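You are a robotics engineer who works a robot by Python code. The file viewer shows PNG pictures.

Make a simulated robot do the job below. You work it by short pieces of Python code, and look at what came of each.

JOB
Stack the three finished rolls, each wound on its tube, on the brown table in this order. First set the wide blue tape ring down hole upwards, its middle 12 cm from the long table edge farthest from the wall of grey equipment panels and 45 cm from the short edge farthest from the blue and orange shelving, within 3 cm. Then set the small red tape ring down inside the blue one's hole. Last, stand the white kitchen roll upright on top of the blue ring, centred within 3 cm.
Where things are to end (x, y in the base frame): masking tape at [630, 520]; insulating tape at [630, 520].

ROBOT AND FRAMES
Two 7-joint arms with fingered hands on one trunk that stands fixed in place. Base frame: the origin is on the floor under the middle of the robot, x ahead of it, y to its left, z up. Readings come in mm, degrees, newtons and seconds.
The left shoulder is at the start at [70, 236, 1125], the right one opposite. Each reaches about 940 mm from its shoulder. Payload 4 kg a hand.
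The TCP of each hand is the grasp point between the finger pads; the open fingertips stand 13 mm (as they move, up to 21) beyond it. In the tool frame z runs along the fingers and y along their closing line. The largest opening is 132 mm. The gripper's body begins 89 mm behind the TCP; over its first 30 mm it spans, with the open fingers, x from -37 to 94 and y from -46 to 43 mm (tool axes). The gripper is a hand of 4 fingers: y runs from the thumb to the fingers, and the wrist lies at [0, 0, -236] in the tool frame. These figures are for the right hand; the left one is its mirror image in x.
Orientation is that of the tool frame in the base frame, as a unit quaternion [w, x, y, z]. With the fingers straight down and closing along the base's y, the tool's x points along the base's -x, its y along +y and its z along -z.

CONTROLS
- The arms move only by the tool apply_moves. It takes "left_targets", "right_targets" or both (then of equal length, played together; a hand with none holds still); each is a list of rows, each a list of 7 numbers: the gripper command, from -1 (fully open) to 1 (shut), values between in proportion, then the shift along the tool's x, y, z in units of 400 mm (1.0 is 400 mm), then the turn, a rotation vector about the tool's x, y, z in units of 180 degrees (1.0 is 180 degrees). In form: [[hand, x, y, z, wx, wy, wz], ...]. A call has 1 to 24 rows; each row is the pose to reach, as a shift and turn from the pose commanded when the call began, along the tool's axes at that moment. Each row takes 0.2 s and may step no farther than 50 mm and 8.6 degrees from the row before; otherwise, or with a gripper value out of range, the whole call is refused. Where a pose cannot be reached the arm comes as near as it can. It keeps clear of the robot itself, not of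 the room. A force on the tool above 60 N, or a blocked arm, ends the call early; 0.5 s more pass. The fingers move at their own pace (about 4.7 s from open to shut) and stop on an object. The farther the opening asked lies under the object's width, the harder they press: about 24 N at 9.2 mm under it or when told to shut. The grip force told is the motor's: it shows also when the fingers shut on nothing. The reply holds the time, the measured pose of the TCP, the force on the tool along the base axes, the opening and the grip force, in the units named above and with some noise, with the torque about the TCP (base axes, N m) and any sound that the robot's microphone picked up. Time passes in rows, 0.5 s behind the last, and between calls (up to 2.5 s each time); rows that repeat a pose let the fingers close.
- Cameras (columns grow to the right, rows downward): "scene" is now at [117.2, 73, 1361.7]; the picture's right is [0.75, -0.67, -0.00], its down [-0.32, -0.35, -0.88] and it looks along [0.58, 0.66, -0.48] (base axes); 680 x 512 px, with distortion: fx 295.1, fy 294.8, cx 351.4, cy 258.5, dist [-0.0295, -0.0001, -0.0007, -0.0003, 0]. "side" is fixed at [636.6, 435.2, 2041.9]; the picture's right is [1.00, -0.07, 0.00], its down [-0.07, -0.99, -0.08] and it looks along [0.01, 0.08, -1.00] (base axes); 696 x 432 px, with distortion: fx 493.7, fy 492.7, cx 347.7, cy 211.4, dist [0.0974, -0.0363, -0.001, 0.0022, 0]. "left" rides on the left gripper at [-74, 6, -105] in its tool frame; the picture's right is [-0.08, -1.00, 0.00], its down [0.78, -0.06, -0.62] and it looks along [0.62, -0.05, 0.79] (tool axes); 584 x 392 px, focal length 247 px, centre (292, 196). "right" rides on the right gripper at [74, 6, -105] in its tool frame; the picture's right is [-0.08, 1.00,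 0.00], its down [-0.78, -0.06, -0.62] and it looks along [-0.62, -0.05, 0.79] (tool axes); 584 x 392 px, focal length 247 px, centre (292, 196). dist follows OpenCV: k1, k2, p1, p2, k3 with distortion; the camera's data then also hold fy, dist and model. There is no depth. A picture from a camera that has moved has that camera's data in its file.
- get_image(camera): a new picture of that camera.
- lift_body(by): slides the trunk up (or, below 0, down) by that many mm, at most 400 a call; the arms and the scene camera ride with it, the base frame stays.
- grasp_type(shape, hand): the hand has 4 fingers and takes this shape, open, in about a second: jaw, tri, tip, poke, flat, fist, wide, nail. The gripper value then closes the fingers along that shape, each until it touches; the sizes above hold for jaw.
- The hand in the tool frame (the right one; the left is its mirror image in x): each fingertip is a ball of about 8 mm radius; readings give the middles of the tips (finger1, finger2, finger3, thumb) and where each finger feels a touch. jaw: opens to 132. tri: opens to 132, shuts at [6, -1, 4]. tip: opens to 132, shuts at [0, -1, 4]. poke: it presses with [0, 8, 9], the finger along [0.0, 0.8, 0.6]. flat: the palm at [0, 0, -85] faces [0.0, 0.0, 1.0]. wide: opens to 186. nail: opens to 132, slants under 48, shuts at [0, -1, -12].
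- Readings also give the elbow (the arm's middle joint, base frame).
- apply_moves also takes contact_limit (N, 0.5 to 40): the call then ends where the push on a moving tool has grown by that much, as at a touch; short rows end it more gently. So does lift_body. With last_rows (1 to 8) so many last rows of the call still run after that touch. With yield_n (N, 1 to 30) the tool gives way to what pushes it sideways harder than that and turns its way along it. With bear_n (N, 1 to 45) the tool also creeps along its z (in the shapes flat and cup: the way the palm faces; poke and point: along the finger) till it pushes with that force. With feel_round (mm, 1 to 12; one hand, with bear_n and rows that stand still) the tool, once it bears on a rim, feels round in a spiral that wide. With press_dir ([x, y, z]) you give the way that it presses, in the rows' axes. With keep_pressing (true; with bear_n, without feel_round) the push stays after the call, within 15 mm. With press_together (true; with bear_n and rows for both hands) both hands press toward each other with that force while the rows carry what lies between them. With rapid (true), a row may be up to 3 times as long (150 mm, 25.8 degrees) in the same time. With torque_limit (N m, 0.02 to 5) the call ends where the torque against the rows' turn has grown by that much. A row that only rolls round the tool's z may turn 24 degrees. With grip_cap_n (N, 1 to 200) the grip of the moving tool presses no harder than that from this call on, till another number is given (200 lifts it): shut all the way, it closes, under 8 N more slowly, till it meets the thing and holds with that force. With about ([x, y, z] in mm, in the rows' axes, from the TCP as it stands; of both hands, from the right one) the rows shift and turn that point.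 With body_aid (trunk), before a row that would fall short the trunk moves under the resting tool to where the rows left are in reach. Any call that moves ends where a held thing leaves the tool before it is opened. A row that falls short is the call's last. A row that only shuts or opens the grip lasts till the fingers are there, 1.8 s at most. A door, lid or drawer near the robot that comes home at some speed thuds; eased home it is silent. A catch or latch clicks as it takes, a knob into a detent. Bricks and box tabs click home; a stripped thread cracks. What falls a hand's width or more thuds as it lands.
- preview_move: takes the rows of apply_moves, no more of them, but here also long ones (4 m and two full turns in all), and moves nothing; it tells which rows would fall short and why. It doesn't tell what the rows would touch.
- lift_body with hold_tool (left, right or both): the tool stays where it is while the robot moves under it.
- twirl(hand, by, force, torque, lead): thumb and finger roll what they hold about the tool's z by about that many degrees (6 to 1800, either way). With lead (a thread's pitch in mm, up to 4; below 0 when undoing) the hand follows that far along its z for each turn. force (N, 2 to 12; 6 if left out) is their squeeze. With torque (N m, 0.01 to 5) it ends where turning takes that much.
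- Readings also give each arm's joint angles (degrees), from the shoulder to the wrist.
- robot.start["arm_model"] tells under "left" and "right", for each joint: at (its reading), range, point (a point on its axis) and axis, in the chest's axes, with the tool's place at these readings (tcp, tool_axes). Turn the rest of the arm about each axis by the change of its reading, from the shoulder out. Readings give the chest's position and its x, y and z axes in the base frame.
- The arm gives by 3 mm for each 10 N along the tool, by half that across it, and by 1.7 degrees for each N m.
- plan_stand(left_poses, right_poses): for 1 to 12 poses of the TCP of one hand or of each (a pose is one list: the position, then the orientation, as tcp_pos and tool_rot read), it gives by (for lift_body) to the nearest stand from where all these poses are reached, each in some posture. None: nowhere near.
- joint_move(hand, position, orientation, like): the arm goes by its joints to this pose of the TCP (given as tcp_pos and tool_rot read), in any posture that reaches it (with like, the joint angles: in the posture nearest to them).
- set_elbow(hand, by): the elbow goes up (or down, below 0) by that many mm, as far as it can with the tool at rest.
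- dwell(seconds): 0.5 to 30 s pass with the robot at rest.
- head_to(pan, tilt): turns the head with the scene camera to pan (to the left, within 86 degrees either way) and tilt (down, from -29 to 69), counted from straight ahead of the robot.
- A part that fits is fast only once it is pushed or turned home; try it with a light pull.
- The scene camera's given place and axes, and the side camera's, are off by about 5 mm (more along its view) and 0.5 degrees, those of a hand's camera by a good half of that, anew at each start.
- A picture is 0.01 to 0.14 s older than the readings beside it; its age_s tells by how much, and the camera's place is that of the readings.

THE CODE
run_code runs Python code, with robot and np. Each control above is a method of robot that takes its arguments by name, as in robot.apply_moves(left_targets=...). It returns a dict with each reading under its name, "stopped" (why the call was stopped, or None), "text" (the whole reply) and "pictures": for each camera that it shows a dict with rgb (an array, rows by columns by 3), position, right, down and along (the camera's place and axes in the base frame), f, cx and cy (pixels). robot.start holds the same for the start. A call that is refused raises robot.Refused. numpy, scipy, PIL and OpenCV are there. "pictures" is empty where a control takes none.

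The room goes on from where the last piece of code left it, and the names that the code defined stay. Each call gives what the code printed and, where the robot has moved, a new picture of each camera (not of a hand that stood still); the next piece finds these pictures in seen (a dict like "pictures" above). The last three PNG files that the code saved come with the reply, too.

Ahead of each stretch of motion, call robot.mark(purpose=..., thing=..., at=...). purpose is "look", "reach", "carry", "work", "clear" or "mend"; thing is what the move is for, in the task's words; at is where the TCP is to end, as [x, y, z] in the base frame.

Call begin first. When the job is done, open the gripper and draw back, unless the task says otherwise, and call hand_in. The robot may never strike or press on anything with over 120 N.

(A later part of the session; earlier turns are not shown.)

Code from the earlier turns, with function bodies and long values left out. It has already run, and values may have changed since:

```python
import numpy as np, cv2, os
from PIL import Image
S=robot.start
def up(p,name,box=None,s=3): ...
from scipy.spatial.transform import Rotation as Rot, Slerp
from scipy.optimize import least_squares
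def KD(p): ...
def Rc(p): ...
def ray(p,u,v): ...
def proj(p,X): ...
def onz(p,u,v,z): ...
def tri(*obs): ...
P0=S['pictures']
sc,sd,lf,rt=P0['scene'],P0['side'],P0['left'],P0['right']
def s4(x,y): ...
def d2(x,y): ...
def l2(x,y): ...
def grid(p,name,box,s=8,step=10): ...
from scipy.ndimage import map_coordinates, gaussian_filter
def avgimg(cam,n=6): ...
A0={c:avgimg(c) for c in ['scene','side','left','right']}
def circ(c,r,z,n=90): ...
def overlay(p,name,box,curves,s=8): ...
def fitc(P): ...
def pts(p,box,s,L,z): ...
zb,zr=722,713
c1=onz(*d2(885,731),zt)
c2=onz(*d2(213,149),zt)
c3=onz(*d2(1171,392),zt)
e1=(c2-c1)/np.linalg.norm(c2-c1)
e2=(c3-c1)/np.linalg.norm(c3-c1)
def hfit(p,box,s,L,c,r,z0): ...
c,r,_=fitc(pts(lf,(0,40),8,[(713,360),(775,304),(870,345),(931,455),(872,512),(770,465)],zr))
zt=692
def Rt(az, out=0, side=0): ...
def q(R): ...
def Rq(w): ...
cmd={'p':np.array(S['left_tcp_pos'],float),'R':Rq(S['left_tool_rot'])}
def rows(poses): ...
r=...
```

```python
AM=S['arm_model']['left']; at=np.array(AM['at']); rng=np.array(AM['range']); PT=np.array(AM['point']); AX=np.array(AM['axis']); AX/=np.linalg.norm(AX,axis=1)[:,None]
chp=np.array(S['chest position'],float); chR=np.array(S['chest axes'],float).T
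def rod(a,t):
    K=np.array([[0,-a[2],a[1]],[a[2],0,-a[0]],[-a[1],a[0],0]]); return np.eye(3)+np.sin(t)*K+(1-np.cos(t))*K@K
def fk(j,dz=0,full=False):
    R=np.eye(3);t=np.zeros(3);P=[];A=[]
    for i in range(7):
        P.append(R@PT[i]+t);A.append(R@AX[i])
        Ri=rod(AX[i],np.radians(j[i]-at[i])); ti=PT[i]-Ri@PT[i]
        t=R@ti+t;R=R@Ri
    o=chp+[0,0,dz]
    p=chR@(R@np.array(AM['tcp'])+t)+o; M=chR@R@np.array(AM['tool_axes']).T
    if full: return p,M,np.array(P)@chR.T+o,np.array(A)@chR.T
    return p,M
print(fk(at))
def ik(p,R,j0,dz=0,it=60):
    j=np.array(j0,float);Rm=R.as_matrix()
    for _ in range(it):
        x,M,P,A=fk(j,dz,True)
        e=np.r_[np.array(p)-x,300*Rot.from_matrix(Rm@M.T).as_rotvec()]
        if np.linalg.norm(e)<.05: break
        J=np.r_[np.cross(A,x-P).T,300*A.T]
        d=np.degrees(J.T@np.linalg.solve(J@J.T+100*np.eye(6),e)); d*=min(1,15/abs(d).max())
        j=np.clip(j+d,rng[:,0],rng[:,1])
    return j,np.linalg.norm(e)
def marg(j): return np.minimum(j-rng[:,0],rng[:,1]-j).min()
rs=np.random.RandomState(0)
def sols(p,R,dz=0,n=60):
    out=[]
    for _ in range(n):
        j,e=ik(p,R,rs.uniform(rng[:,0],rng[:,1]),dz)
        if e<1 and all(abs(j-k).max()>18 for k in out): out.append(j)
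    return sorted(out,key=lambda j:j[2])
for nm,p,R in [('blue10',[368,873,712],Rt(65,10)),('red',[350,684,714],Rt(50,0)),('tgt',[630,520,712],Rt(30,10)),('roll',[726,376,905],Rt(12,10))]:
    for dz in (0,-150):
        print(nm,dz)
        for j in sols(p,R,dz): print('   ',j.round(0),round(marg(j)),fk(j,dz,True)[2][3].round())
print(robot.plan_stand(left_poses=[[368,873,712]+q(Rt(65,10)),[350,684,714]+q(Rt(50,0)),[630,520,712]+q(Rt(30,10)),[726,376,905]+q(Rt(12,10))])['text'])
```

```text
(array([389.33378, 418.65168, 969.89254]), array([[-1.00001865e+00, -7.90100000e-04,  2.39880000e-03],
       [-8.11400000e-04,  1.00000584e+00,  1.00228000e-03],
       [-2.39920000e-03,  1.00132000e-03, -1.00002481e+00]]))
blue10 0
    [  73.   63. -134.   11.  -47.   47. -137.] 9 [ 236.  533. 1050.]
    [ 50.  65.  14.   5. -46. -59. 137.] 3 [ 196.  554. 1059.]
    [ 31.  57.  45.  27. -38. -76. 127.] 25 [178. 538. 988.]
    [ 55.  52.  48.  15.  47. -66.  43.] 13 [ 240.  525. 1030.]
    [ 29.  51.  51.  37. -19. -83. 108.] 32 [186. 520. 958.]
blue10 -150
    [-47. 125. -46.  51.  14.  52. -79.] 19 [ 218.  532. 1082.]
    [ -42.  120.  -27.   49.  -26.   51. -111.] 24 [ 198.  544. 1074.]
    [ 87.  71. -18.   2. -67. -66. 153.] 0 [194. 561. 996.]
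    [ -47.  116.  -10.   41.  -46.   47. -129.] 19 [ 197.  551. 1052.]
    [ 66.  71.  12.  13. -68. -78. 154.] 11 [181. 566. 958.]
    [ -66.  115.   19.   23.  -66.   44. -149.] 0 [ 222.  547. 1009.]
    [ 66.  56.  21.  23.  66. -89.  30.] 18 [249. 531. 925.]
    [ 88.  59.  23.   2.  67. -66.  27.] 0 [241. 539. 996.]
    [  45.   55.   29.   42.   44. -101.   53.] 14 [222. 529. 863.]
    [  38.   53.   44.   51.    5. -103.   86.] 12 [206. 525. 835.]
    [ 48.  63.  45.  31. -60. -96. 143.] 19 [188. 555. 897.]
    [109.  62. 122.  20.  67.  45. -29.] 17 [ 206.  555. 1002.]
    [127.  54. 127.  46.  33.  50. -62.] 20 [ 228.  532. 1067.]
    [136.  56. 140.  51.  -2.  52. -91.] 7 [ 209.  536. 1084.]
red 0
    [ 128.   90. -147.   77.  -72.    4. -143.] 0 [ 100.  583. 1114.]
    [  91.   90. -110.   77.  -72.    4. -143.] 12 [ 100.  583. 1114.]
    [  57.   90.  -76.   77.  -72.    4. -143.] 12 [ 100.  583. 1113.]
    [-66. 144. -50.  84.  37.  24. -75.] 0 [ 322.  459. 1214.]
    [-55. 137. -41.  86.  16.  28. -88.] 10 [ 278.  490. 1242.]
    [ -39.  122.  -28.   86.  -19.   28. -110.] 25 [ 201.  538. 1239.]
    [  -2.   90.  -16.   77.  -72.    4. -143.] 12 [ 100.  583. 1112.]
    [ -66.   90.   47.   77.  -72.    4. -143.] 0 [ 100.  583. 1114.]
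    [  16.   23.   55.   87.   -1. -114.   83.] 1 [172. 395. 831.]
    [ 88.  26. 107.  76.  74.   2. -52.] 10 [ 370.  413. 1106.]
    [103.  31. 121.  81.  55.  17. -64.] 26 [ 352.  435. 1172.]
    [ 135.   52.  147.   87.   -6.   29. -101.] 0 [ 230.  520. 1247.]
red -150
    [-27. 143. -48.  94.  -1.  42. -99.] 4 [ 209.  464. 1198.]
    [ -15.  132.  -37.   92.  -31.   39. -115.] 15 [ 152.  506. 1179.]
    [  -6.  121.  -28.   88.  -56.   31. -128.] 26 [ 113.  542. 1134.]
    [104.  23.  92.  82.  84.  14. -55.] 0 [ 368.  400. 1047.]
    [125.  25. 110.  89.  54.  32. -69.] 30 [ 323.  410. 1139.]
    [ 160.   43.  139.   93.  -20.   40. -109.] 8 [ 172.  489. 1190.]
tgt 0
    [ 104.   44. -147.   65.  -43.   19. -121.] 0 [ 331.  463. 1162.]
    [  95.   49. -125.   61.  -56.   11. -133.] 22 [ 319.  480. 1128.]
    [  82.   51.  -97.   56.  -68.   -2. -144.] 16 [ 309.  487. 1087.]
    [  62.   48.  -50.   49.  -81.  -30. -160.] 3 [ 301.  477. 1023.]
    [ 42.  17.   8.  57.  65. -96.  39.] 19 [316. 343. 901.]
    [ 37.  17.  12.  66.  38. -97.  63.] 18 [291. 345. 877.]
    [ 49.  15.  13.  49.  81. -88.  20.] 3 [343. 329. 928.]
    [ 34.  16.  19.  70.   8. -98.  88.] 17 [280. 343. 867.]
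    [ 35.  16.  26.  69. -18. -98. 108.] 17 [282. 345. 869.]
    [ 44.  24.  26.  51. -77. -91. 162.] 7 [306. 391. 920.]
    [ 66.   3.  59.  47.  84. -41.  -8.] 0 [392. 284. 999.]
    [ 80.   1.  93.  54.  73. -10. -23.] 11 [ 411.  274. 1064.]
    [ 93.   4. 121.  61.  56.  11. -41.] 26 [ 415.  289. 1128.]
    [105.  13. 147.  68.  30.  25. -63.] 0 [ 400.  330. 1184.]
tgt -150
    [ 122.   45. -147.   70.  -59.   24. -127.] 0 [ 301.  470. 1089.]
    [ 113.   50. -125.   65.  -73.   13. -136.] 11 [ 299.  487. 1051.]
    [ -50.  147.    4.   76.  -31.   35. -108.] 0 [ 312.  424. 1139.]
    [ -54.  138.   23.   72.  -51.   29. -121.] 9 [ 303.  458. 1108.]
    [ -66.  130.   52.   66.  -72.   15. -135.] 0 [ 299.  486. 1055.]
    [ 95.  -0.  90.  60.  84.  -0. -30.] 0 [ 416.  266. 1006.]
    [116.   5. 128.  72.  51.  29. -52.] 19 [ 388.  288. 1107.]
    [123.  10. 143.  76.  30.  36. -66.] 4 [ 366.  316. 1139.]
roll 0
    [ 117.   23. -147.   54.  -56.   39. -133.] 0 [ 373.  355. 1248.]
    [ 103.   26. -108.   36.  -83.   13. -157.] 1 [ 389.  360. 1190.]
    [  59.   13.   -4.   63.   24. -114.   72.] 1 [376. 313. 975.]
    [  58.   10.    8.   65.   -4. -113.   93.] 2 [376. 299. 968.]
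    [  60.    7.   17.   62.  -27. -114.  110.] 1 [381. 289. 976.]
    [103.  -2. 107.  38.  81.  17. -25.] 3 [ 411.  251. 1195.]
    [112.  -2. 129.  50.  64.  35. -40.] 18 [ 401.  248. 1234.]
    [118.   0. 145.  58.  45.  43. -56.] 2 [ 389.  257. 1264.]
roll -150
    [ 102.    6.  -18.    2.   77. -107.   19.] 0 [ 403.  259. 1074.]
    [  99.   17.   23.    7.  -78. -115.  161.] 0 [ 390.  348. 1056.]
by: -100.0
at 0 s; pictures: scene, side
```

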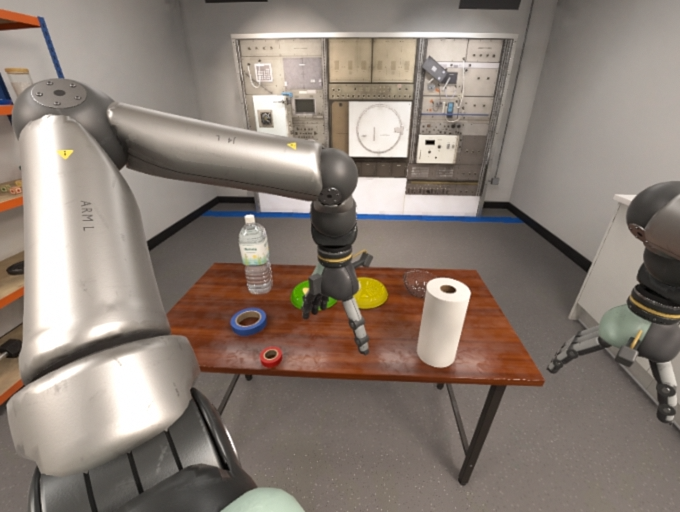

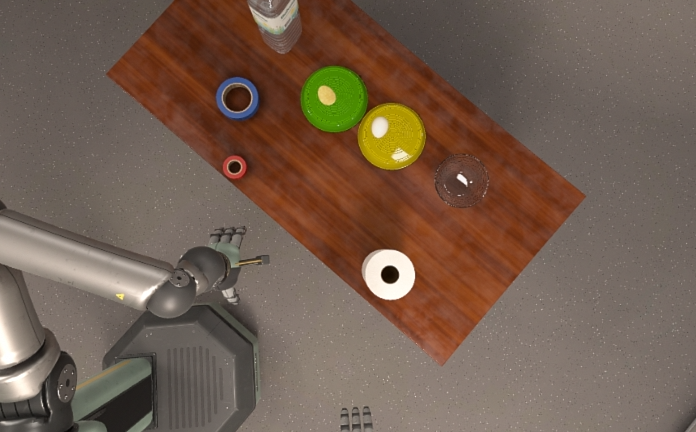

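```python
def best(p,R,dz,j0=None):
    j0=at if j0 is None else j0; b=None
    for k in range(25):
        s=np.array([rs.uniform(-60,10),rs.uniform(105,145),rs.uniform(-50,50),rs.uniform(40,120),rs.uniform(-70,30),rs.uniform(-20,60),rs.uniform(-160,-60)])
        j,e=ik(p,R,s,dz)
        if e<1 and j[1]>90 and (b is None or marg(j)>marg(b)): b=j
    return b
def sh(j): return None if j is None else (j.round().astype(int).tolist(),round(marg(j)))
for dz in (-150,-200):
    print('dz',dz)
    for nm,p,R in [('blue6',[368,873,712],Rt(65,6)),('blue8',[368,873,712],Rt(60,8)),('blue8up',[368,873,790],Rt(60,8)),('tgt',[630,520,712],Rt(45,8)),('red',[335,703,718],Rt(40,0)),('redtgt',[618,535,728],Rt(40,0,15)),('redtgtup',[618,535,790],Rt(40,0,15))]:
        print(' ',nm,sh(best(p,R,dz)))
    for az in (-30,-10,10):
        for tl in (45,60,75,90):
            print('  roll',az,tl,sh(best([726,376,850],Rt(az,tl),dz)),sh(best([630,520,875],Rt(az+15,tl),dz)))
```

```text
dz -150
  blue6 ([-49, 121, -32, 43, -9, 60, -97], 17)
  blue8 ([-45, 121, -33, 47, -11, 56, -105], 21)
  blue8up ([-41, 123, -27, 40, -36, 63, -125], 24)
  tgt ([-57, 140, 25, 67, -55, 31, -109], 7)
  red ([-3, 120, -31, 86, -57, 32, -142], 27)
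  redtgt None
  redtgtup None
  roll -30 45 ([-39, 132, 20, 86, -12, 26, -158], 14) ([-11, 129, -12, 96, -9, 24, -153], 18)
  roll -30 60 ([-38, 129, 8, 92, 11, 16, -155], 17) ([-7, 127, -25, 101, 13, 14, -154], 18)
  roll -30 75 ([-44, 128, 2, 92, 36, 7, -156], 16) ([-18, 128, -34, 102, 44, 2, -153], 19)
  roll -30 90 ([-58, 130, 1, 86, 61, -3, -156], 8) ([-35, 126, -32, 97, 69, -9, -157], 15)
  roll -10 45 ([-42, 128, 34, 94, -32, 5, -146], 19) ([-11, 117, 8, 103, -40, 2, -146], 26)
  roll -10 60 ([-37, 124, 21, 103, -11, -9, -149], 23) ([-2, 122, -16, 112, -11, -11, -145], 25)
  roll -10 75 ([-39, 128, 6, 106, 20, -22, -154], 18) ([-9, 127, -28, 116, 23, -24, -152], 20)
  roll -10 90 ([-52, 133, 0, 102, 53, -32, -163], 9) ([-34, 133, -30, 112, 64, -37, -163], 9)
  roll 10 45 ([-49, 131, 48, 96, -50, -11, -127], 16) ([-24, 119, 26, 104, -56, -12, -123], 28)
  roll 10 60 ([-42, 131, 31, 107, -31, -29, -124], 16) ([-23, 108, 25, 115, -50, -35, -129], 29)
  roll 10 75 ([-45, 129, 23, 112, -7, -48, -137], 18) ([-13, 104, 4, 121, -20, -52, -147], 23)
  roll 10 90 ([-55, 136, 11, 109, 40, -60, -162], 10) ([-35, 137, -19, 119, 45, -67, -153], 10)
dz -200
  blue6 ([-43, 124, -39, 43, -6, 65, -95], 23)
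  blue8 ([-41, 122, -28, 43, -30, 60, -120], 25)
  blue8up ([-43, 125, -27, 31, -44, 71, -132], 22)
  tgt ([-54, 141, 28, 65, -64, 33, -115], 6)
  red ([-3, 126, -31, 85, -58, 38, -143], 21)
  redtgt None
  redtgtup None
  roll -30 45 ([-36, 133, 22, 84, -18, 30, -158], 14) ([-7, 129, -7, 93, -18, 29, -155], 17)
  roll -30 60 ([-32, 128, 11, 91, 4, 20, -155], 17) ([-1, 128, -23, 100, 7, 18, -152], 19)
  roll -30 75 ([-36, 128, 1, 93, 30, 9, -154], 18) ([-6, 127, -34, 103, 33, 7, -153], 19)
  roll -30 90 ([-49, 134, -7, 88, 61, -5, -151], 13) ([-23, 127, -35, 100, 63, -6, -155], 17)
  roll -10 45 ([-38, 129, 37, 92, -38, 9, -147], 18) ([-9, 119, 13, 100, -46, 7, -146], 26)
  roll -10 60 ([-33, 123, 25, 102, -18, -6, -148], 24) ([4, 122, -12, 111, -20, -6, -144], 25)
  roll -10 75 ([-31, 126, 7, 108, 12, -18, -151], 21) ([2, 125, -27, 116, 10, -20, -150], 22)
  roll -10 90 ([-42, 132, -2, 106, 46, -30, -160], 12) ([-22, 135, -33, 115, 55, -35, -158], 12)
  roll 10 45 ([-39, 137, 39, 94, -48, -3, -124], 10) ([-18, 124, 23, 102, -57, -5, -122], 23)
  roll 10 60 ([-37, 131, 33, 106, -37, -24, -123], 16) ([-14, 115, 20, 113, -52, -27, -124], 31)
  roll 10 75 ([-43, 124, 33, 112, -19, -45, -137], 23) ([-30, 95, 38, 120, -40, -51, -147], 24)
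  roll 10 90 ([-46, 132, 14, 113, 26, -58, -156], 15) ([-20, 129, -16, 122, 26, -62, -152], 18)
at 0 s; pictures: none, as the robot has not moved
```

```python
def prev(seq,dz=0):
    r=robot.preview_move(left_targets=rows([(g,np.array(p,float)+[0,0,-dz],R) for g,p,R in seq])); return r['text'].split('\n')[0]
for dz in (-130,-150,-170):
  for tl in (8,10):
    seq=[(-1,[380,650,815],Rt(32,tl/2)),(-1,[364,862,780],Rt(60,tl)),(-1,[368,873,712],Rt(60,tl)),(-1,[400,830,760],Rt(60,tl)),(-1,[630,520,760],Rt(40,tl)),(-1,[630,520,708],Rt(40,tl)),
     (-1,[625,515,780],Rt(40,tl)),(-1,[365,665,780],Rt(40,10)),(-1,[365,665,712],Rt(40,10)),(-1,[365,665,760],Rt(40,10)),(-1,[642,506,770],Rt(40,10,-16)),(-1,[642,506,722],Rt(40,10,-16)),(-1,[642,506,790],Rt(40,10,-16)),
     (-1,[560,450,870],Rt(10,45)),(-1,[630,393,905],Rt(-10,60)),(-1,[726,376,850],Rt(-10,60)),(-1,[726,376,900],Rt(-10,60)),(-1,[630,520,900],Rt(5,60)),(-1,[630,520,874],Rt(5,60)),(-1,[510,510,944],Rt(5,60))]
    print(dz,tl,prev(seq,dz))
```

```text
-130 8 every row is in reach
-130 10 every row is in reach
-150 8 every row is in reach
-150 10 every row is in reach
-170 8 every row is in reach
-170 10 every row is in reach
at 0 s; pictures: scene, side
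```

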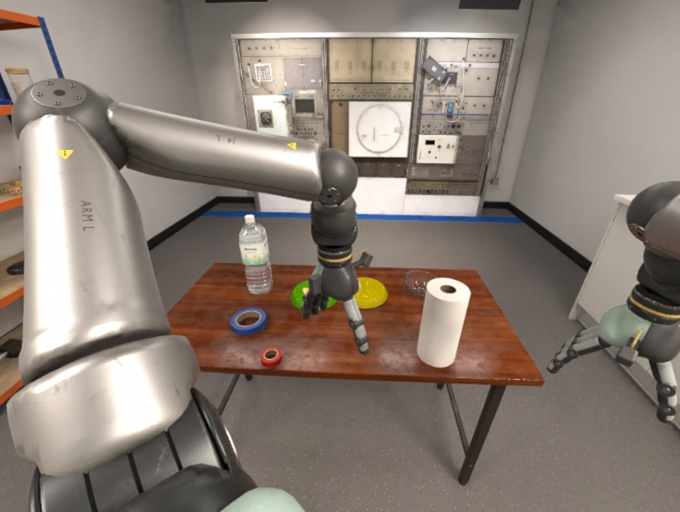

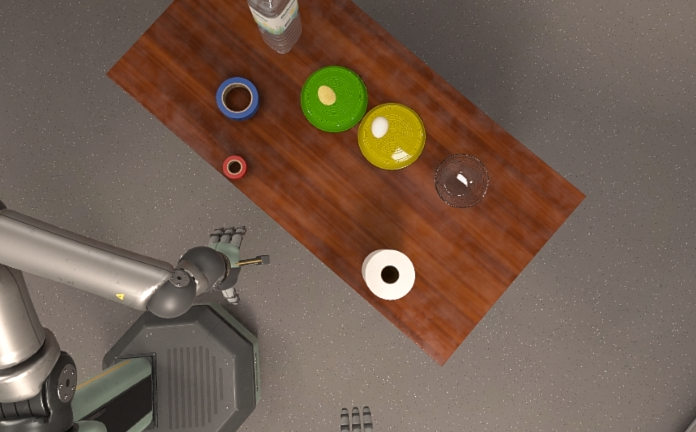

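```python
LOG=[]
def show(r,keys=('t','stopped','left_tcp_pos','left_force','left_ft_torque','left_opening','left_gripper_force','left_fingertips','left_joint angles')):
    print({k:(np.round(r[k],2).tolist() if isinstance(r.get(k),(np.ndarray,list)) else r.get(k)) for k in keys})
    for l in r['text'].split('\n'):
        if not l.startswith(('t:','left_tcp','left_tool','left_force','left_ft','left_open','left_grip','left_fingertips','left_joint','left_elbow','left_shape','right_','trunk','chest','head')): print('  >',l)
    print('  pose err',(np.array(r['left_tcp_pos'])-cmd['p']).round(1),np.degrees((Rq(r['left_tool_rot'])*cmd['R'].inv()).as_rotvec()).round(2))
def sync(r): cmd['p']=np.array(r['left_tcp_pos'],float); cmd['R']=Rq(r['left_tool_rot'])
from math import comb
def path(ctrl,R1,g0,g1=None,vmax=40,wmax=7,n=None,rspan=(0,1),gspan=(0,1)):
    # Bezier from the commanded pose through control points, eased in and out
    C=np.array([cmd['p']]+[np.array(c,float) for c in ctrl]);m=len(C)-1
    t=np.linspace(0,1,400);B=sum(comb(m,i)*((1-t)**(m-i)*t**i)[:,None]*C[i] for i in range(m+1))
    s=np.r_[0,np.cumsum(np.linalg.norm(np.diff(B,axis=0),axis=1))];L=s[-1]
    dR=(cmd['R'].inv()*R1).as_rotvec(); g1=g0 if g1 is None else g1
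    def make(n):
        k=(np.arange(n)+.5)/n; w=np.minimum(1,np.minimum(k,1-k)/.28); w=np.sin(w*np.pi/2); u=np.cumsum(w)/w.sum()
        out=[]
        for x in u:
            p=np.array([np.interp(x*L,s,B[:,i]) for i in range(3)])
            a=np.clip((x-rspan[0])/(rspan[1]-rspan[0]),0,1); b=np.clip((x-gspan[0])/(gspan[1]-gspan[0]),0,1)
            out.append((g0+(g1-g0)*b,p,cmd['R']*Rot.from_rotvec(dR*a)))
        return out
    if n: return make(n)
    for n in range(3,25):
        o=make(n);pp=[(0,cmd['p'],cmd['R'])]+o
        if max(np.linalg.norm(a[1]-b[1]) for a,b in zip(pp,pp[1:]))<=vmax and max(np.degrees((a[2].inv()*b[2]).magnitude()) for a,b in zip(pp,pp[1:]))<=wmax: break
    return o
def go(poses,**kw):
    r=robot.apply_moves(left_targets=rows(poses),**kw)
    cmd['p']=np.array(poses[-1][1],float);cmd['R']=poses[-1][2]
    show(r); LOG.append(r)
    if r['stopped']: sync(r)
    return r
def G(o): return 1-2*o/132
RB=Rt(60,9)
pre=np.array([368,872,712])-RB.apply([0,0,70])
robot.mark(purpose='reach',thing='wide blue tape ring',at=[368,872,712])
r=robot.lift_body(by=-150); sync(r); show(r); print(r['chest position'])
P=path([[385,620,822],pre+[-8,-30,40],pre],RB,-1,rspan=(0,.95))
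t=prev(P);print(len(P),t)
if t.startswith('every'): r=go(P)
```

```text
{'t': 2.4, 'stopped': None, 'left_tcp_pos': [392.3, 421.3, 819.6], 'left_force': [0.2, -0.4, -0.1], 'left_ft_torque': [-0.02, 0.0, 0.04], 'left_opening': 131.7, 'left_gripper_force': 0.0, 'left_fingertips': [[-23.6, 73.7, 4.9], [0.2, 73.5, 5.5], [23.2, 73.4, 5.6], [0.5, -76.2, 4.1]], 'left_joint angles': [-3.4, 127.9, 7.6, 122.8, -69.4, 32.6, -137.2]}
  pose err [0. 0. 0.] [0. 0. 0.]
[2.5, 1.6, 975.1]
15 every row is in reach
{'t': 6.6, 'stopped': None, 'left_tcp_pos': [359.5, 860.7, 781.3], 'left_force': [0.1, -0.2, -0.9], 'left_ft_torque': [-0.03, -0.01, -0.03], 'left_opening': 131.7, 'left_gripper_force': 0.1, 'left_fingertips': [[-23.6, 73.7, 4.9], [0.2, 73.5, 5.5], [23.2, 73.4, 5.6], [0.5, -76.2, 4.1]], 'left_joint angles': [-31.5, 119.9, -19.8, 45.3, -53.5, 50.0, -138.5]}
  > left joints allow a turn about the tool's z of: [140.0, -330.0]
  pose err [-3.  -1.8  0.2] [ 0.2  -0.16 -0.03]
at 7 s; pictures: scene, right, left, side
```

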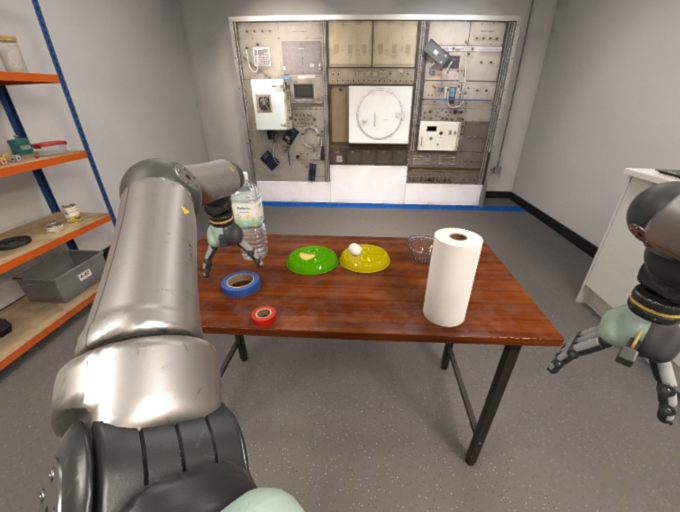

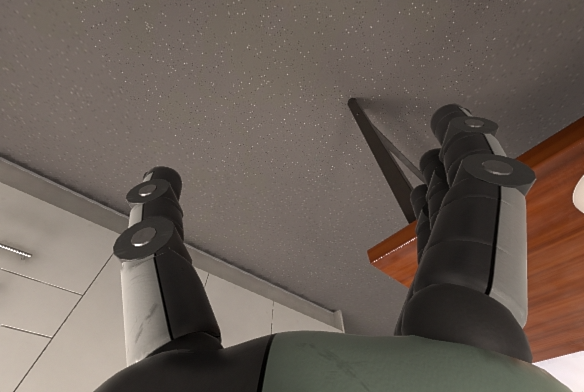

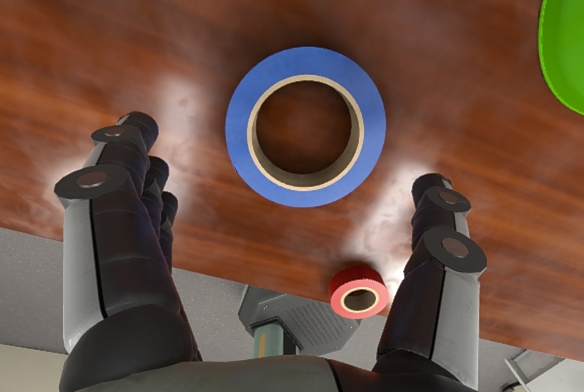

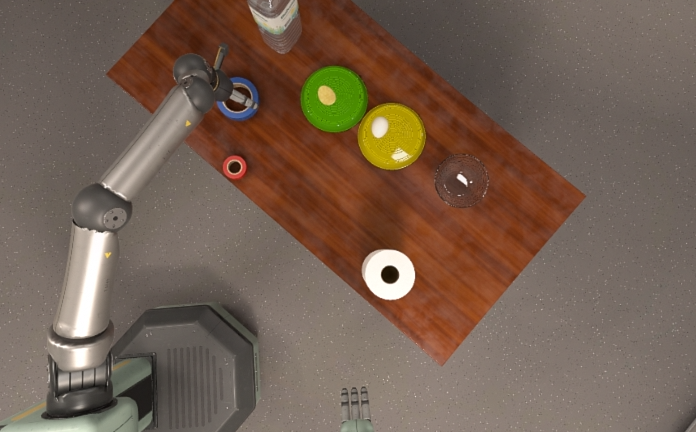

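```python
A1={c:avgimg(c) for c in ['scene','side','left']}
g=robot.get_image(camera='left'); print(g.keys()); print(g['text']); print(r['chest position'],r['chest axes'])
def edges(p,c,rad,z,feat,sign,w=4,n=72,ang=None,thr=4):
    # subpixel edge points of a horizontal circle; feat: rgb weights; sign: change of feat going outward
    im=gaussian_filter(p['rgb'].astype(float)@np.array(feat,float),.6); out=[]
    ts=np.linspace(0,360,n,endpoint=False) if ang is None else np.linspace(ang[0],ang[1],n)
    for t in np.radians(ts):
        e=np.array([np.cos(t),np.sin(t),0]);X=np.array([c[0],c[1],z])+rad*e
        a,b,d=proj(p,[X,X+.5*np.array([-e[1],e[0],0]),X+.5*e]);tg=(b-a)/np.linalg.norm(b-a);nn=np.array([tg[1],-tg[0]])
        if nn@(d-a)<0: nn=-nn
        s=np.arange(-w,w+.01,.1);U=a+s[:,None]*nn
        if U.min()<1 or U[:,0].max()>im.shape[1]-2 or U[:,1].max()>im.shape[0]-2: continue
        v=map_coordinates(im,[U[:,1],U[:,0]],order=3);dv=np.gradient(v)*10*sign;k=dv.argmax()
        if 1<k<len(s)-2 and dv[k]>thr: out.append(U[k])
    return np.array(out)
def back(p,U,z): return np.array([onz(p,u,v,z) for u,v in U])
def rfit(p,U,z):
    for _ in range(4):
        X=back(p,U,z);c,rad,s=fitc(X);d=abs(np.linalg.norm(X[:,:2]-c,axis=1)-rad);U=U[d<=max(3*np.median(d),.2)]
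    return U,fitc(back(p,U,z))
def cfit(p,c,rad,z,feat,sign,w=4,**k):
    for ww in (w,min(w,2.5),min(w,2)):
        U,(c,rad,s)=rfit(p,edges(p,c,rad,z,feat,sign,ww,**k),z)
    return U,c,rad,s
L1=A1['left']
for z in (712,716,720,724):
    c,rad,_=fitc(back(L1,[(225,127),(306,46),(386,127),(306,208)],z))
    U,c,rad,s=cfit(L1,c,rad,z,(-1,0,1),-1); U2,c2,rad2,s2=cfit(L1,c,rad*.72,z,(-1,0,1),1)
    print(z,c,rad,s,len(U),c2,rad2,s2,len(U2))
grid(L1,'a.png',(210,30,410,330),4)
grid(A1['scene'],'b.png',(190,220,300,340),8)
```

```text
dict_keys(['stopped', 'text', 'taken', 'pictures'])
taken
[2.5, 3.1, 975.5] [[1.0, 0.0, -0.0032], [0.0, 1.0, -0.0028], [0.0032, 0.0028, 1.0]]
712 [371.4 860.1] 60.4 0.06 68 [371.4 860.2] 44.2 0.04 72
716 [371.6 861.3] 59.1 0.06 68 [371.7 861.3] 43.3 0.04 72
720 [371.9 862.4] 57.8 0.06 69 [371.9 862.5] 42.3 0.04 72
724 [372.2 863.6] 56.5 0.05 68 [372.2 863.6] 41.4 0.04 72
at 7 s; pictures: a.png, b.png
```

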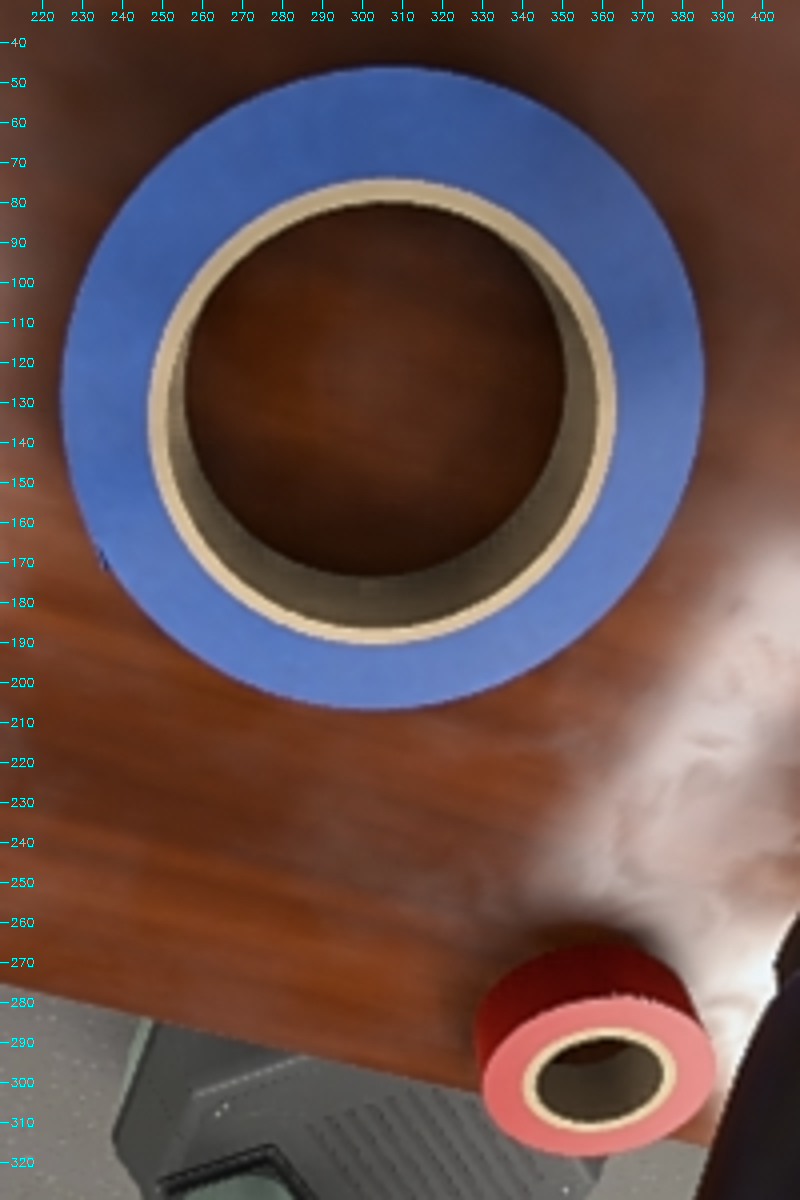

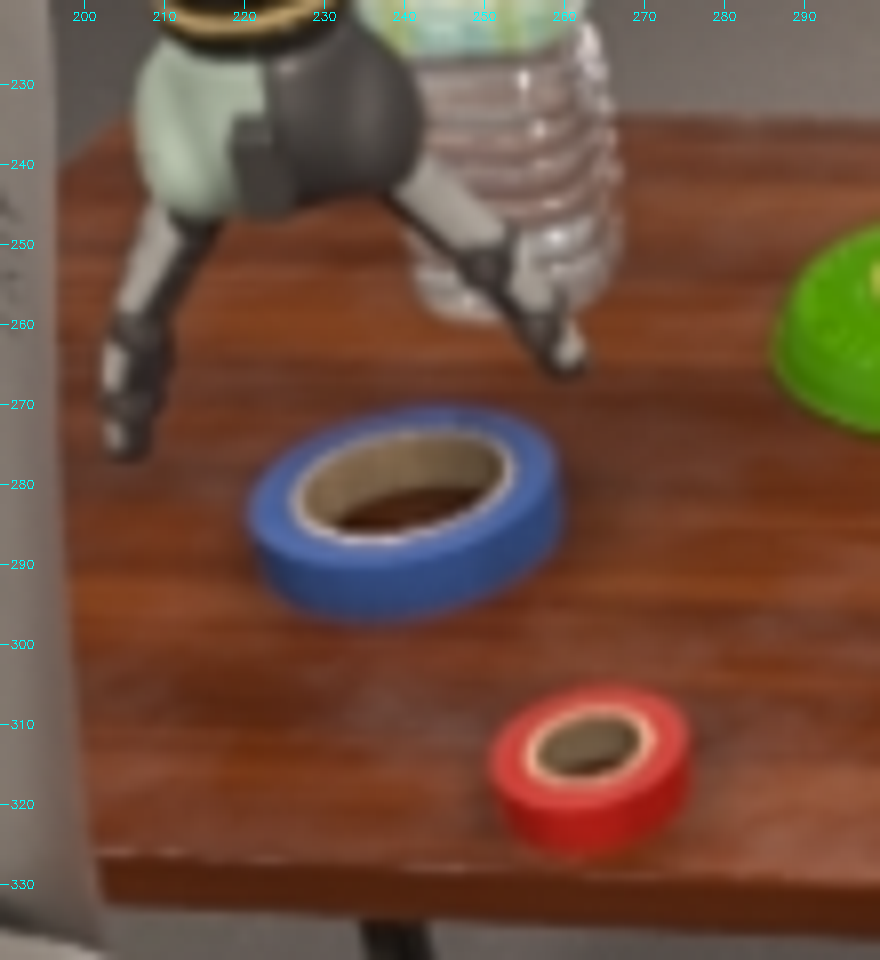

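```python
OBS=[]  # (camera name, picture, circle name, pixels)
def add(cam,p,name,c,rad,z,feat,sign,w=3,**k):
    U,c,rad,s=cfit(p,c,rad,z,feat,sign,w,**k); OBS.append((cam,p,name,U)); print(cam,name,c,rad,s,len(U)); return c
add('left',L1,'bo',[371.9,862.4],57.8,720,(-1,0,1),-1)
add('left',L1,'bm',[371.9,862.4],42.3,720,(-1,0,1),1)
add('left',L1,'bi',[371.9,862.4],38.8,720,(1,1,1),1)
add('left',L1,'bib',[371.9,862.4],38.8,696,(0,1,1),1,ang=(150,330))
c,rad,_=fitc(pts(L1,(210,30),4,[(523,1085),(605,1027),(678,1075),(597,1133)],715)); print(c,rad)
add('left',L1,'rm',c,rad,715,(0,1,0),-1,w=2)
add('left',L1,'ri',c,17,715,(1,1,1),1,w=2)
add('left',A0['left'],'rm',[350.6,681.7],20.2,713,(0,1,0),-1,w=2)
add('left',A0['left'],'ri',[350.6,681.7],17,713,(1,1,1),1,w=2)
add('left',A0['left'],'ro',[350.6,681.7],31.8,713,(1,0,1),-1,w=2)
add('side',A0['side'],'bm',[366.8,870.4],42,722,(-1,0,1),1,w=2)
add('side',A0['side'],'bi',[366.8,870.4],38,722,(1,1,1),1,w=2)
add('side',A0['side'],'bo',[366.8,870.4],57.2,722,(0,1,1),-1,w=2)
add('side',A0['side'],'ri',[346.3,683.6],17,713,(1,1,1),1,w=2)
add('side',A0['side'],'ro',[346.3,683.6],32,713,(1,0,0),-1,w=2)
add('scene',A0['scene'],'bm',[369.5,874.4],42,722,(-1,0,1),1,w=2)
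add('scene',A0['scene'],'ri',[352.2,690],17,713,(1,1,1),1,w=2)
c=onz(A1['scene'],190+403/8-.5,220+484/8-.5,720)[:2]
add('scene',A1['scene'],'bm',c,42,720,(-1,0,1),1,w=2)
c=onz(A1['scene'],190+591/8-.5,220+745/8-.5,715)[:2]
add('scene',A1['scene'],'ri',c,17,715,(1,1,1),1,w=2)
def sphere_outline(p,X,rad,n=40):
    d=X-p['position'];d/=np.linalg.norm(d);a=np.cross(d,[0,0,1.]);a/=np.linalg.norm(a);b=np.cross(d,a)
    t=np.linspace(0,2*np.pi,n);return X+rad*(np.outer(np.cos(t),a)+np.outer(np.sin(t),b))
Rm=Rq(r['left_tool_rot']);pm=np.array(r['left_tcp_pos']);pl=r['pictures']['left']
print('cam in tool',Rm.inv().apply(pl['position']-pm),Rm.inv().apply(L1['position']-pm), Rq(S['left_tool_rot']).inv().apply(lf['position']-S['left_tcp_pos']))
print(Rm.inv().apply(Rc(pl)))
tips=[[-23,74,5],[0,74,5],[23,74,5],[0,-76,4]]
cv=[sphere_outline(L1,pm+Rm.apply(t),8) for t in tips]
a=overlay(L1,None,(90,90,200,240),cv,6);b=overlay(L1,None,(380,140,490,290),cv,6)
Image.fromarray((255*(np.hstack([a,b])/255.)**.6).astype(np.uint8)).save('a.png')
```

```text
left bo [371.9 862.4] 57.8 0.06 69
left bm [371.9 862.5] 42.3 0.04 72
left bi [372.  862.5] 38.9 0.08 64
left bib [372.  862.9] 38.6 0.08 72
[352.2 670.8] 21.5
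left rm [352.  671.2] 21.0 0.13 69
left ri [352.1 671.2] 17.4 0.12 69
left rm [350.4 681.5] 20.9 0.15 72
left ri [350.5 681.6] 17.2 0.08 64
left ro [350.4 681.5] 31.6 0.14 70
side bm [366.8 870.2] 41.8 0.24 72
side bi [366.7 870.2] 37.4 0.25 71
side bo [366.9 870.3] 56.6 0.27 68
side ri [346.2 683.4] 16.5 0.29 69
side ro [346.2 683.3] 31.5 0.21 71
scene bm [368.9 873. ] 40.9 0.31 62
scene ri [351.5 689.6] 15.9 0.32 72
scene bm [370.4 875.6] 40.6 0.59 72
scene ri [351.9 687.8] 15.7 0.44 72
Traceback (most recent call last):
  File "code10", line 29, in <module>
    Rm=Rq(r['left_tool_rot']);pm=np.array(r['left_tcp_pos']);pl=r['pictures']['left']
                                                                ~~~~~~~~~~~~~^^^^^^^^
KeyError: 'left'
at 7 s; pictures: none, as the robot has not moved
```

```python
print(r['pictures'].keys(), r['text'])
pl=seen['left']
print('cam in tool',Rm.inv().apply(pl['position']-pm),Rm.inv().apply(L1['position']-pm), Rq(S['left_tool_rot']).inv().apply(lf['position']-S['left_tcp_pos']))
print(Rm.inv().apply(Rc(pl)), Rq(S['left_tool_rot']).inv().apply(Rc(lf)))
tips=[[-23,74,5],[0,74,5],[23,74,5],[0,-76,4]]
cv=[sphere_outline(L1,pm+Rm.apply(t),8) for t in tips]
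a=overlay(L1,None,(90,90,200,240),cv,6);b=overlay(L1,None,(380,140,490,290),cv,6)
Image.fromarray((255*(np.hstack([a,b])/255.)**.6).astype(np.uint8)).save('a.png')
cv=[sphere_outline(A1['scene'],pm+Rm.apply(t),8) for t in tips]
a=overlay(A1['scene'],None,(190,230,280,300),cv,8)
cv=[sphere_outline(A1['side'],pm+Rm.apply(t),8) for t in tips]
b=overlay(A1['side'],None,(185,55,275,125),cv,8)
Image.fromarray(np.hstack([a,b])).save('b.png')
R_=Rq(S['left_tool_rot']);p_=np.array(S['left_tcp_pos'])
cv=[sphere_outline(A0['scene'],p_+R_.apply(t),8) for t in tips]
a=overlay(A0['scene'],None,(290,280,380,370),cv,8)
cv=[sphere_outline(A0['side'],p_+R_.apply(t),8) for t in tips]
b=overlay(A0['side'],None,(185,220,275,310),cv,8)
Image.fromarray(np.hstack([a,b])).save('c.png')
```

```text
dict_keys([]) t: 6.6
left_tcp_pos: [359.5, 860.7, 781.3]
left_tool_rot: [0.07, -0.498, 0.863, 0.04]
left_force: [0.1, -0.2, -0.9]
left_ft_torque: [-0.03, -0.01, -0.03]
left_opening: 131.7
left_gripper_force: 0.1
left_shape: jaw
left_fingertips: [[-23.6, 73.7, 4.9], [0.2, 73.5, 5.5], [23.2, 73.4, 5.6], [0.5, -76.2, 4.1]]
left_joint angles: [-31.5, 119.9, -19.8, 45.3, -53.5, 50.0, -138.5]
left_elbow: [179.8, 543.0, 1098.7]
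right_tcp_pos: [632.6, 18.7, 813.2]
right_tool_rot: [-0.001, -0.001, 1.0, -0.001]
right_force: [-0.9, 0.3, -0.4]
right_ft_torque: [0.01, 0.0, 0.01]
right_opening: 131.9
right_gripper_force: 0.0
right_shape: jaw
right_fingertips: [[22.7, 74.9, 5.3], [-0.3, 73.3, 5.6], [-22.7, 73.7, 5.4], [0.2, -74.9, 4.6]]
right_joint angles: [116.1, -11.8, -121.9, 44.5, -83.6, 44.0, 51.3]
right_elbow: [377.6, -139.6, 1106.4]
left joints allow a turn about the tool's z of: [140.0, -330.0]
trunk travel left (down, up): [-454.0, 486.0]
chest position: [2.5, 3.1, 975.5]
chest axes: [[1.0, 0.0, -0.0032], [0.0, 1.0, -0.0028], [0.0032, 0.0028, 1.0]]
head pan, tilt: [48.2, 28.2]
cam in tool [ -75.13317752    5.62460749 -105.29396671] [ -75.13317752    5.62460749 -105.29396671] [ -75.88725963    6.34037452 -105.71274037]
[[-7.80968986e-02 -9.97001941e-01  6.42995658e-04]
 [ 7.84587431e-01 -6.18441090e-02 -6.16927329e-01]
 [ 6.15165922e-01 -4.77129912e-02  7.86966009e-01]] [[-0.07959384 -0.99684041  0.00219384]
 [ 0.7845748  -0.06400275 -0.6166748 ]
 [ 0.61480494 -0.04735521  0.78729506]]
at 7 s; pictures: a.png, b.png, c.png
```

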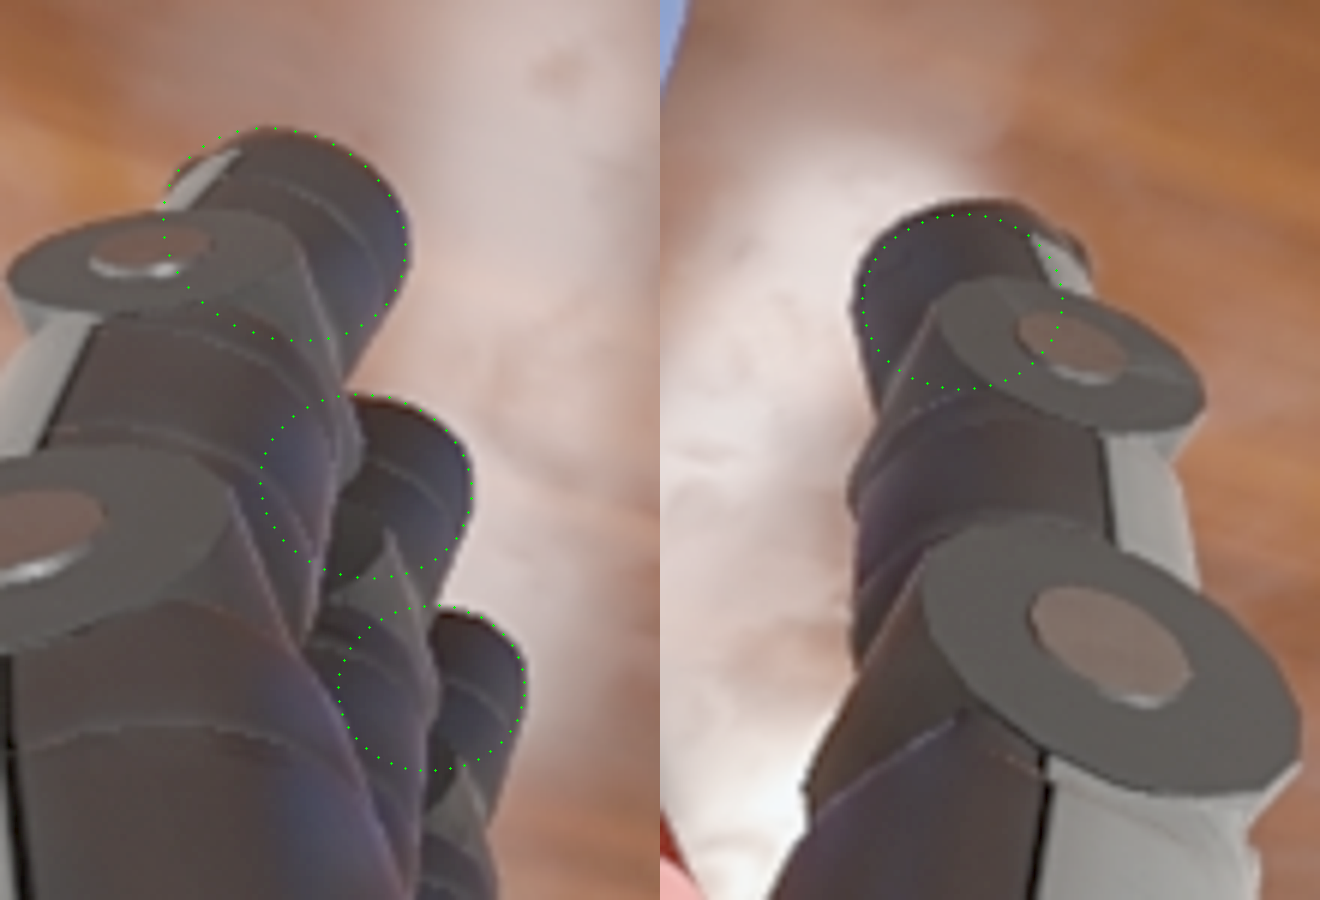

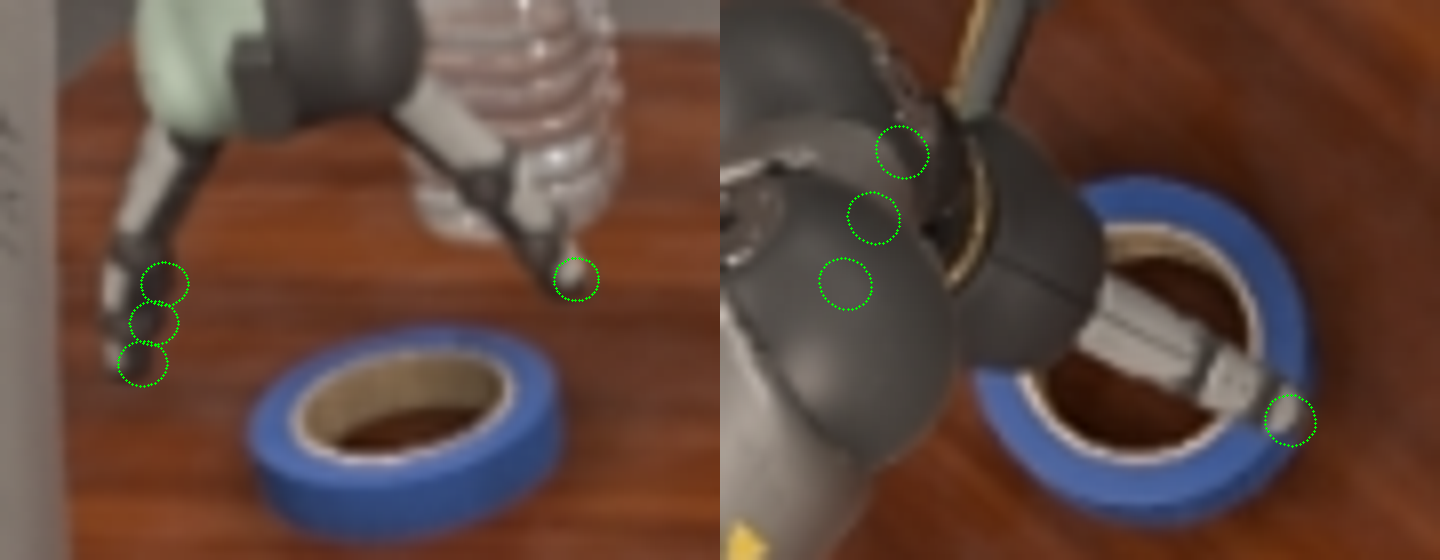

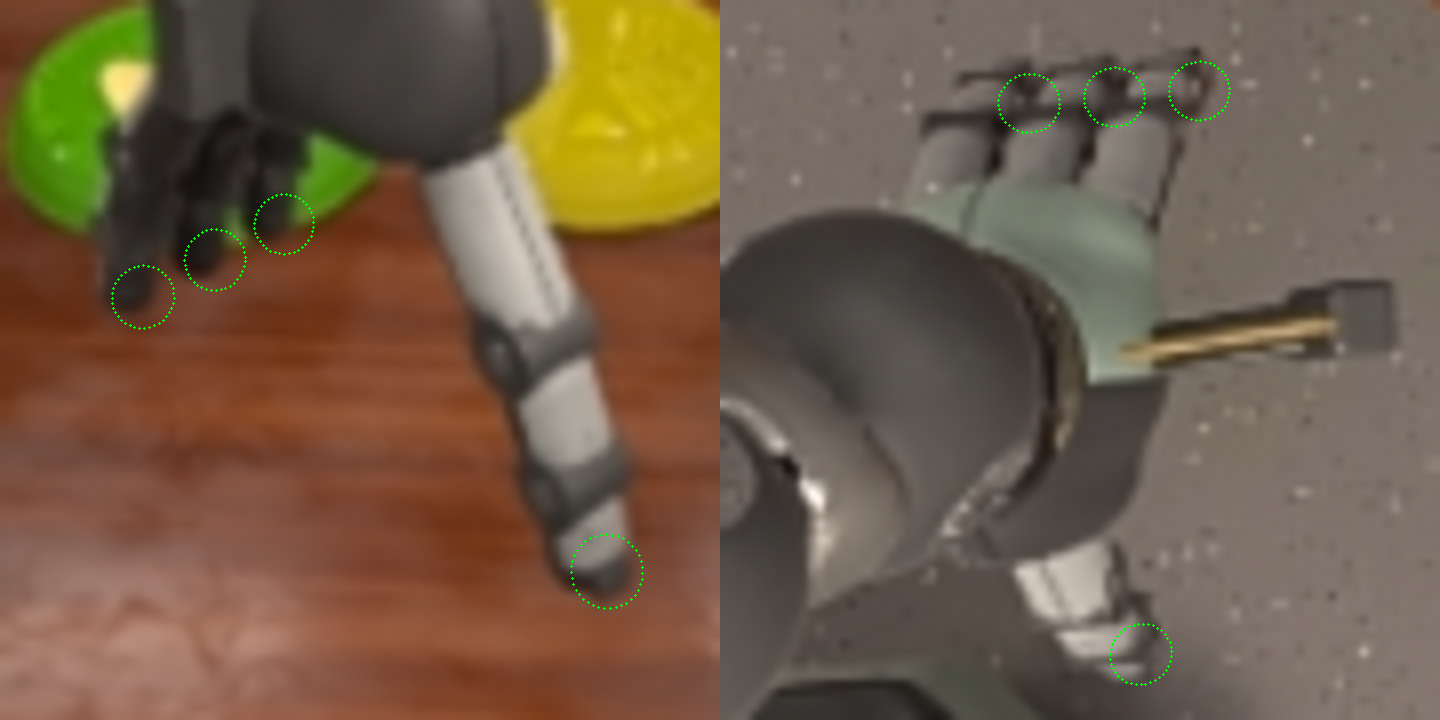

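```python
def adj(p,e):
    R=Rc(p); R2=Rot.from_rotvec(np.radians(e[3:])).as_matrix()@R
    o=dict(p); o['position']=np.array(p['position'])+R.T@e[:3]; o['right'],o['down'],o['along']=R2; return o
def norm_uv(p,U):
    K,D=KD(p); x=cv2.undistortPoints(np.array(U,float)[:,None],K,D)[:,0]; return np.c_[x,np.ones(len(x))]
NU=[norm_uv(p,U) for _,p,_,U in OBS]
tipW=np.array([pm+Rm.apply(t) for t in tips]); tipuv=proj(L1,tipW)
def resid(x):
    b=x[:3];rr=x[3:6];rad=dict(zip(['bo','bm','bi','ro','rm','ri'],x[6:12]));hb=x[12]
    E={'left':x[13:19],'scene':x[19:25],'side':x[25:31]};out=[]
    for (cam,p,nm,U),N in zip(OBS,NU):
        o=adj(p,E[cam]);d=N@Rc(o);c=b if nm[0]=='b' else rr;z=c[2]-(hb if nm=='bib' else 0)
        X=o['position']+d*((z-o['position'][2])/d[:,2])[:,None]
        out+=list((np.linalg.norm(X[:,:2]-c[:2],axis=1)-rad[nm[:2]])/np.sqrt(len(U))/{'left':.4,'scene':1.2,'side':.8}[cam])
    out+=list(E['left']/[2,2,3,.3,.3,.3])+list(E['scene']/[4,4,7,.5,.5,.5])+list(E['side']/[4,4,7,.5,.5,.5])
    out+=list(((proj(adj(L1,E['left']),tipW)-tipuv)/1.).ravel())
    return np.array(out)
x0=np.r_[372,863,724,352,677,719,56.5,41.4,38,31.3,20.5,17,24,np.zeros(18)]
so=least_squares(resid,x0,diff_step=None);sg=np.sqrt(np.diag(np.linalg.inv(so.jac.T@so.jac)))
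print(so.x.round(2),sg.round(2),so.cost)
ECAM={'left':so.x[13:19],'scene':so.x[19:25],'side':so.x[25:31]}
sd2=adj(sd,ECAM['side']);sc2=adj(sc,ECAM['scene'])
zt=so.x[2]-so.x[12]
c1=onz(sd2,*d2(885,731)[1:],zt);c2=onz(sd2,*d2(213,149)[1:],zt);c3=onz(sd2,*d2(1171,392)[1:],zt)
e1=(c2-c1)/np.linalg.norm(c2-c1);e2=(c3-c1)/np.linalg.norm(c3-c1)
print(zt,np.linalg.norm(c2-c1),np.linalg.norm(c3-c1),'target',c1+450*e1+120*e2)
print('roll top',tri((sc2,*s4(1193,396)[1:]),(sd2,*d2(780,549)[1:])))
```

```text
[ 3.7219e+02  8.6390e+02  7.2487e+02  3.5270e+02  6.7749e+02  7.1953e+02
  5.6230e+01  4.1140e+01  3.7720e+01  3.1130e+01  2.0490e+01  1.6750e+01
  2.4650e+01  2.3000e-01  4.0000e-02  3.0000e-02 -2.0000e-02  8.0000e-02
  1.0000e-02  1.8200e+00  5.8000e-01 -5.4600e+00 -5.0000e-02 -3.3000e-01
  3.0000e-02  4.0000e-01  3.0000e-01  1.5200e+00  1.5000e-01 -1.9000e-01
  7.0000e-02] [0.46 0.6  1.41 0.59 1.03 0.89 0.52 0.4  0.43 0.36 0.29 0.26 1.58 0.66
 0.54 0.52 0.22 0.18 0.12 3.36 3.2  4.87 0.24 0.22 0.36 3.78 3.77 5.57
 0.17 0.17 0.28] 3.6257476600163585
700.2224435463064 1192.9015224757402 592.0379966955801 target [633.07921196 515.87460853 700.22244355]
roll top (array([729.9, 372.2, 930.1]), [0.3, 0.3])
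at 7 s; pictures: none, as the robot has not moved
```

```python
np.set_printoptions(suppress=True,linewidth=160)
zt=700.2
sync(r); cmd['R']=RB
gp=np.array([372.2,863.8,zt+15.5])-RB.apply([0,-.7,4.5]); print(gp)
robot.mark(purpose='reach',thing='wide blue tape ring',at=gp.round().tolist())
P=path([gp+[-1,-2,30],gp],RB,-1,n=6)+[(G(102),gp,RB)]
r=go(P)
```

```text
[371.24180467 863.54035701 720.14459753]
{'t': 10.5, 'stopped': None, 'left_tcp_pos': [370.1, 865.9, 731.5], 'left_force': [-6.6, 2.5, 23.1], 'left_ft_torque': [0.77, 1.46, 0.01], 'left_opening': 104.5, 'left_gripper_force': 0.0, 'left_fingertips': [[-23.0, 58.6, 5.3], [-0.4, 68.7, 1.7], [22.3, 58.7, 5.1], [0.0, -59.6, 4.0]], 'left_joint angles': [-42.8, 118.7, -14.8, 44.4, -46.5, 47.4, -131.9]}
  > left_touch: [-, [4.7, 74.1, 10.0], -, -]
  > left joints allow a turn about the tool's z of: [130.0, -330.0]
  pose err [-1.1  2.4 11.4] [2.05 2.36 0.12]
at 10 s; pictures: scene, left, side
```

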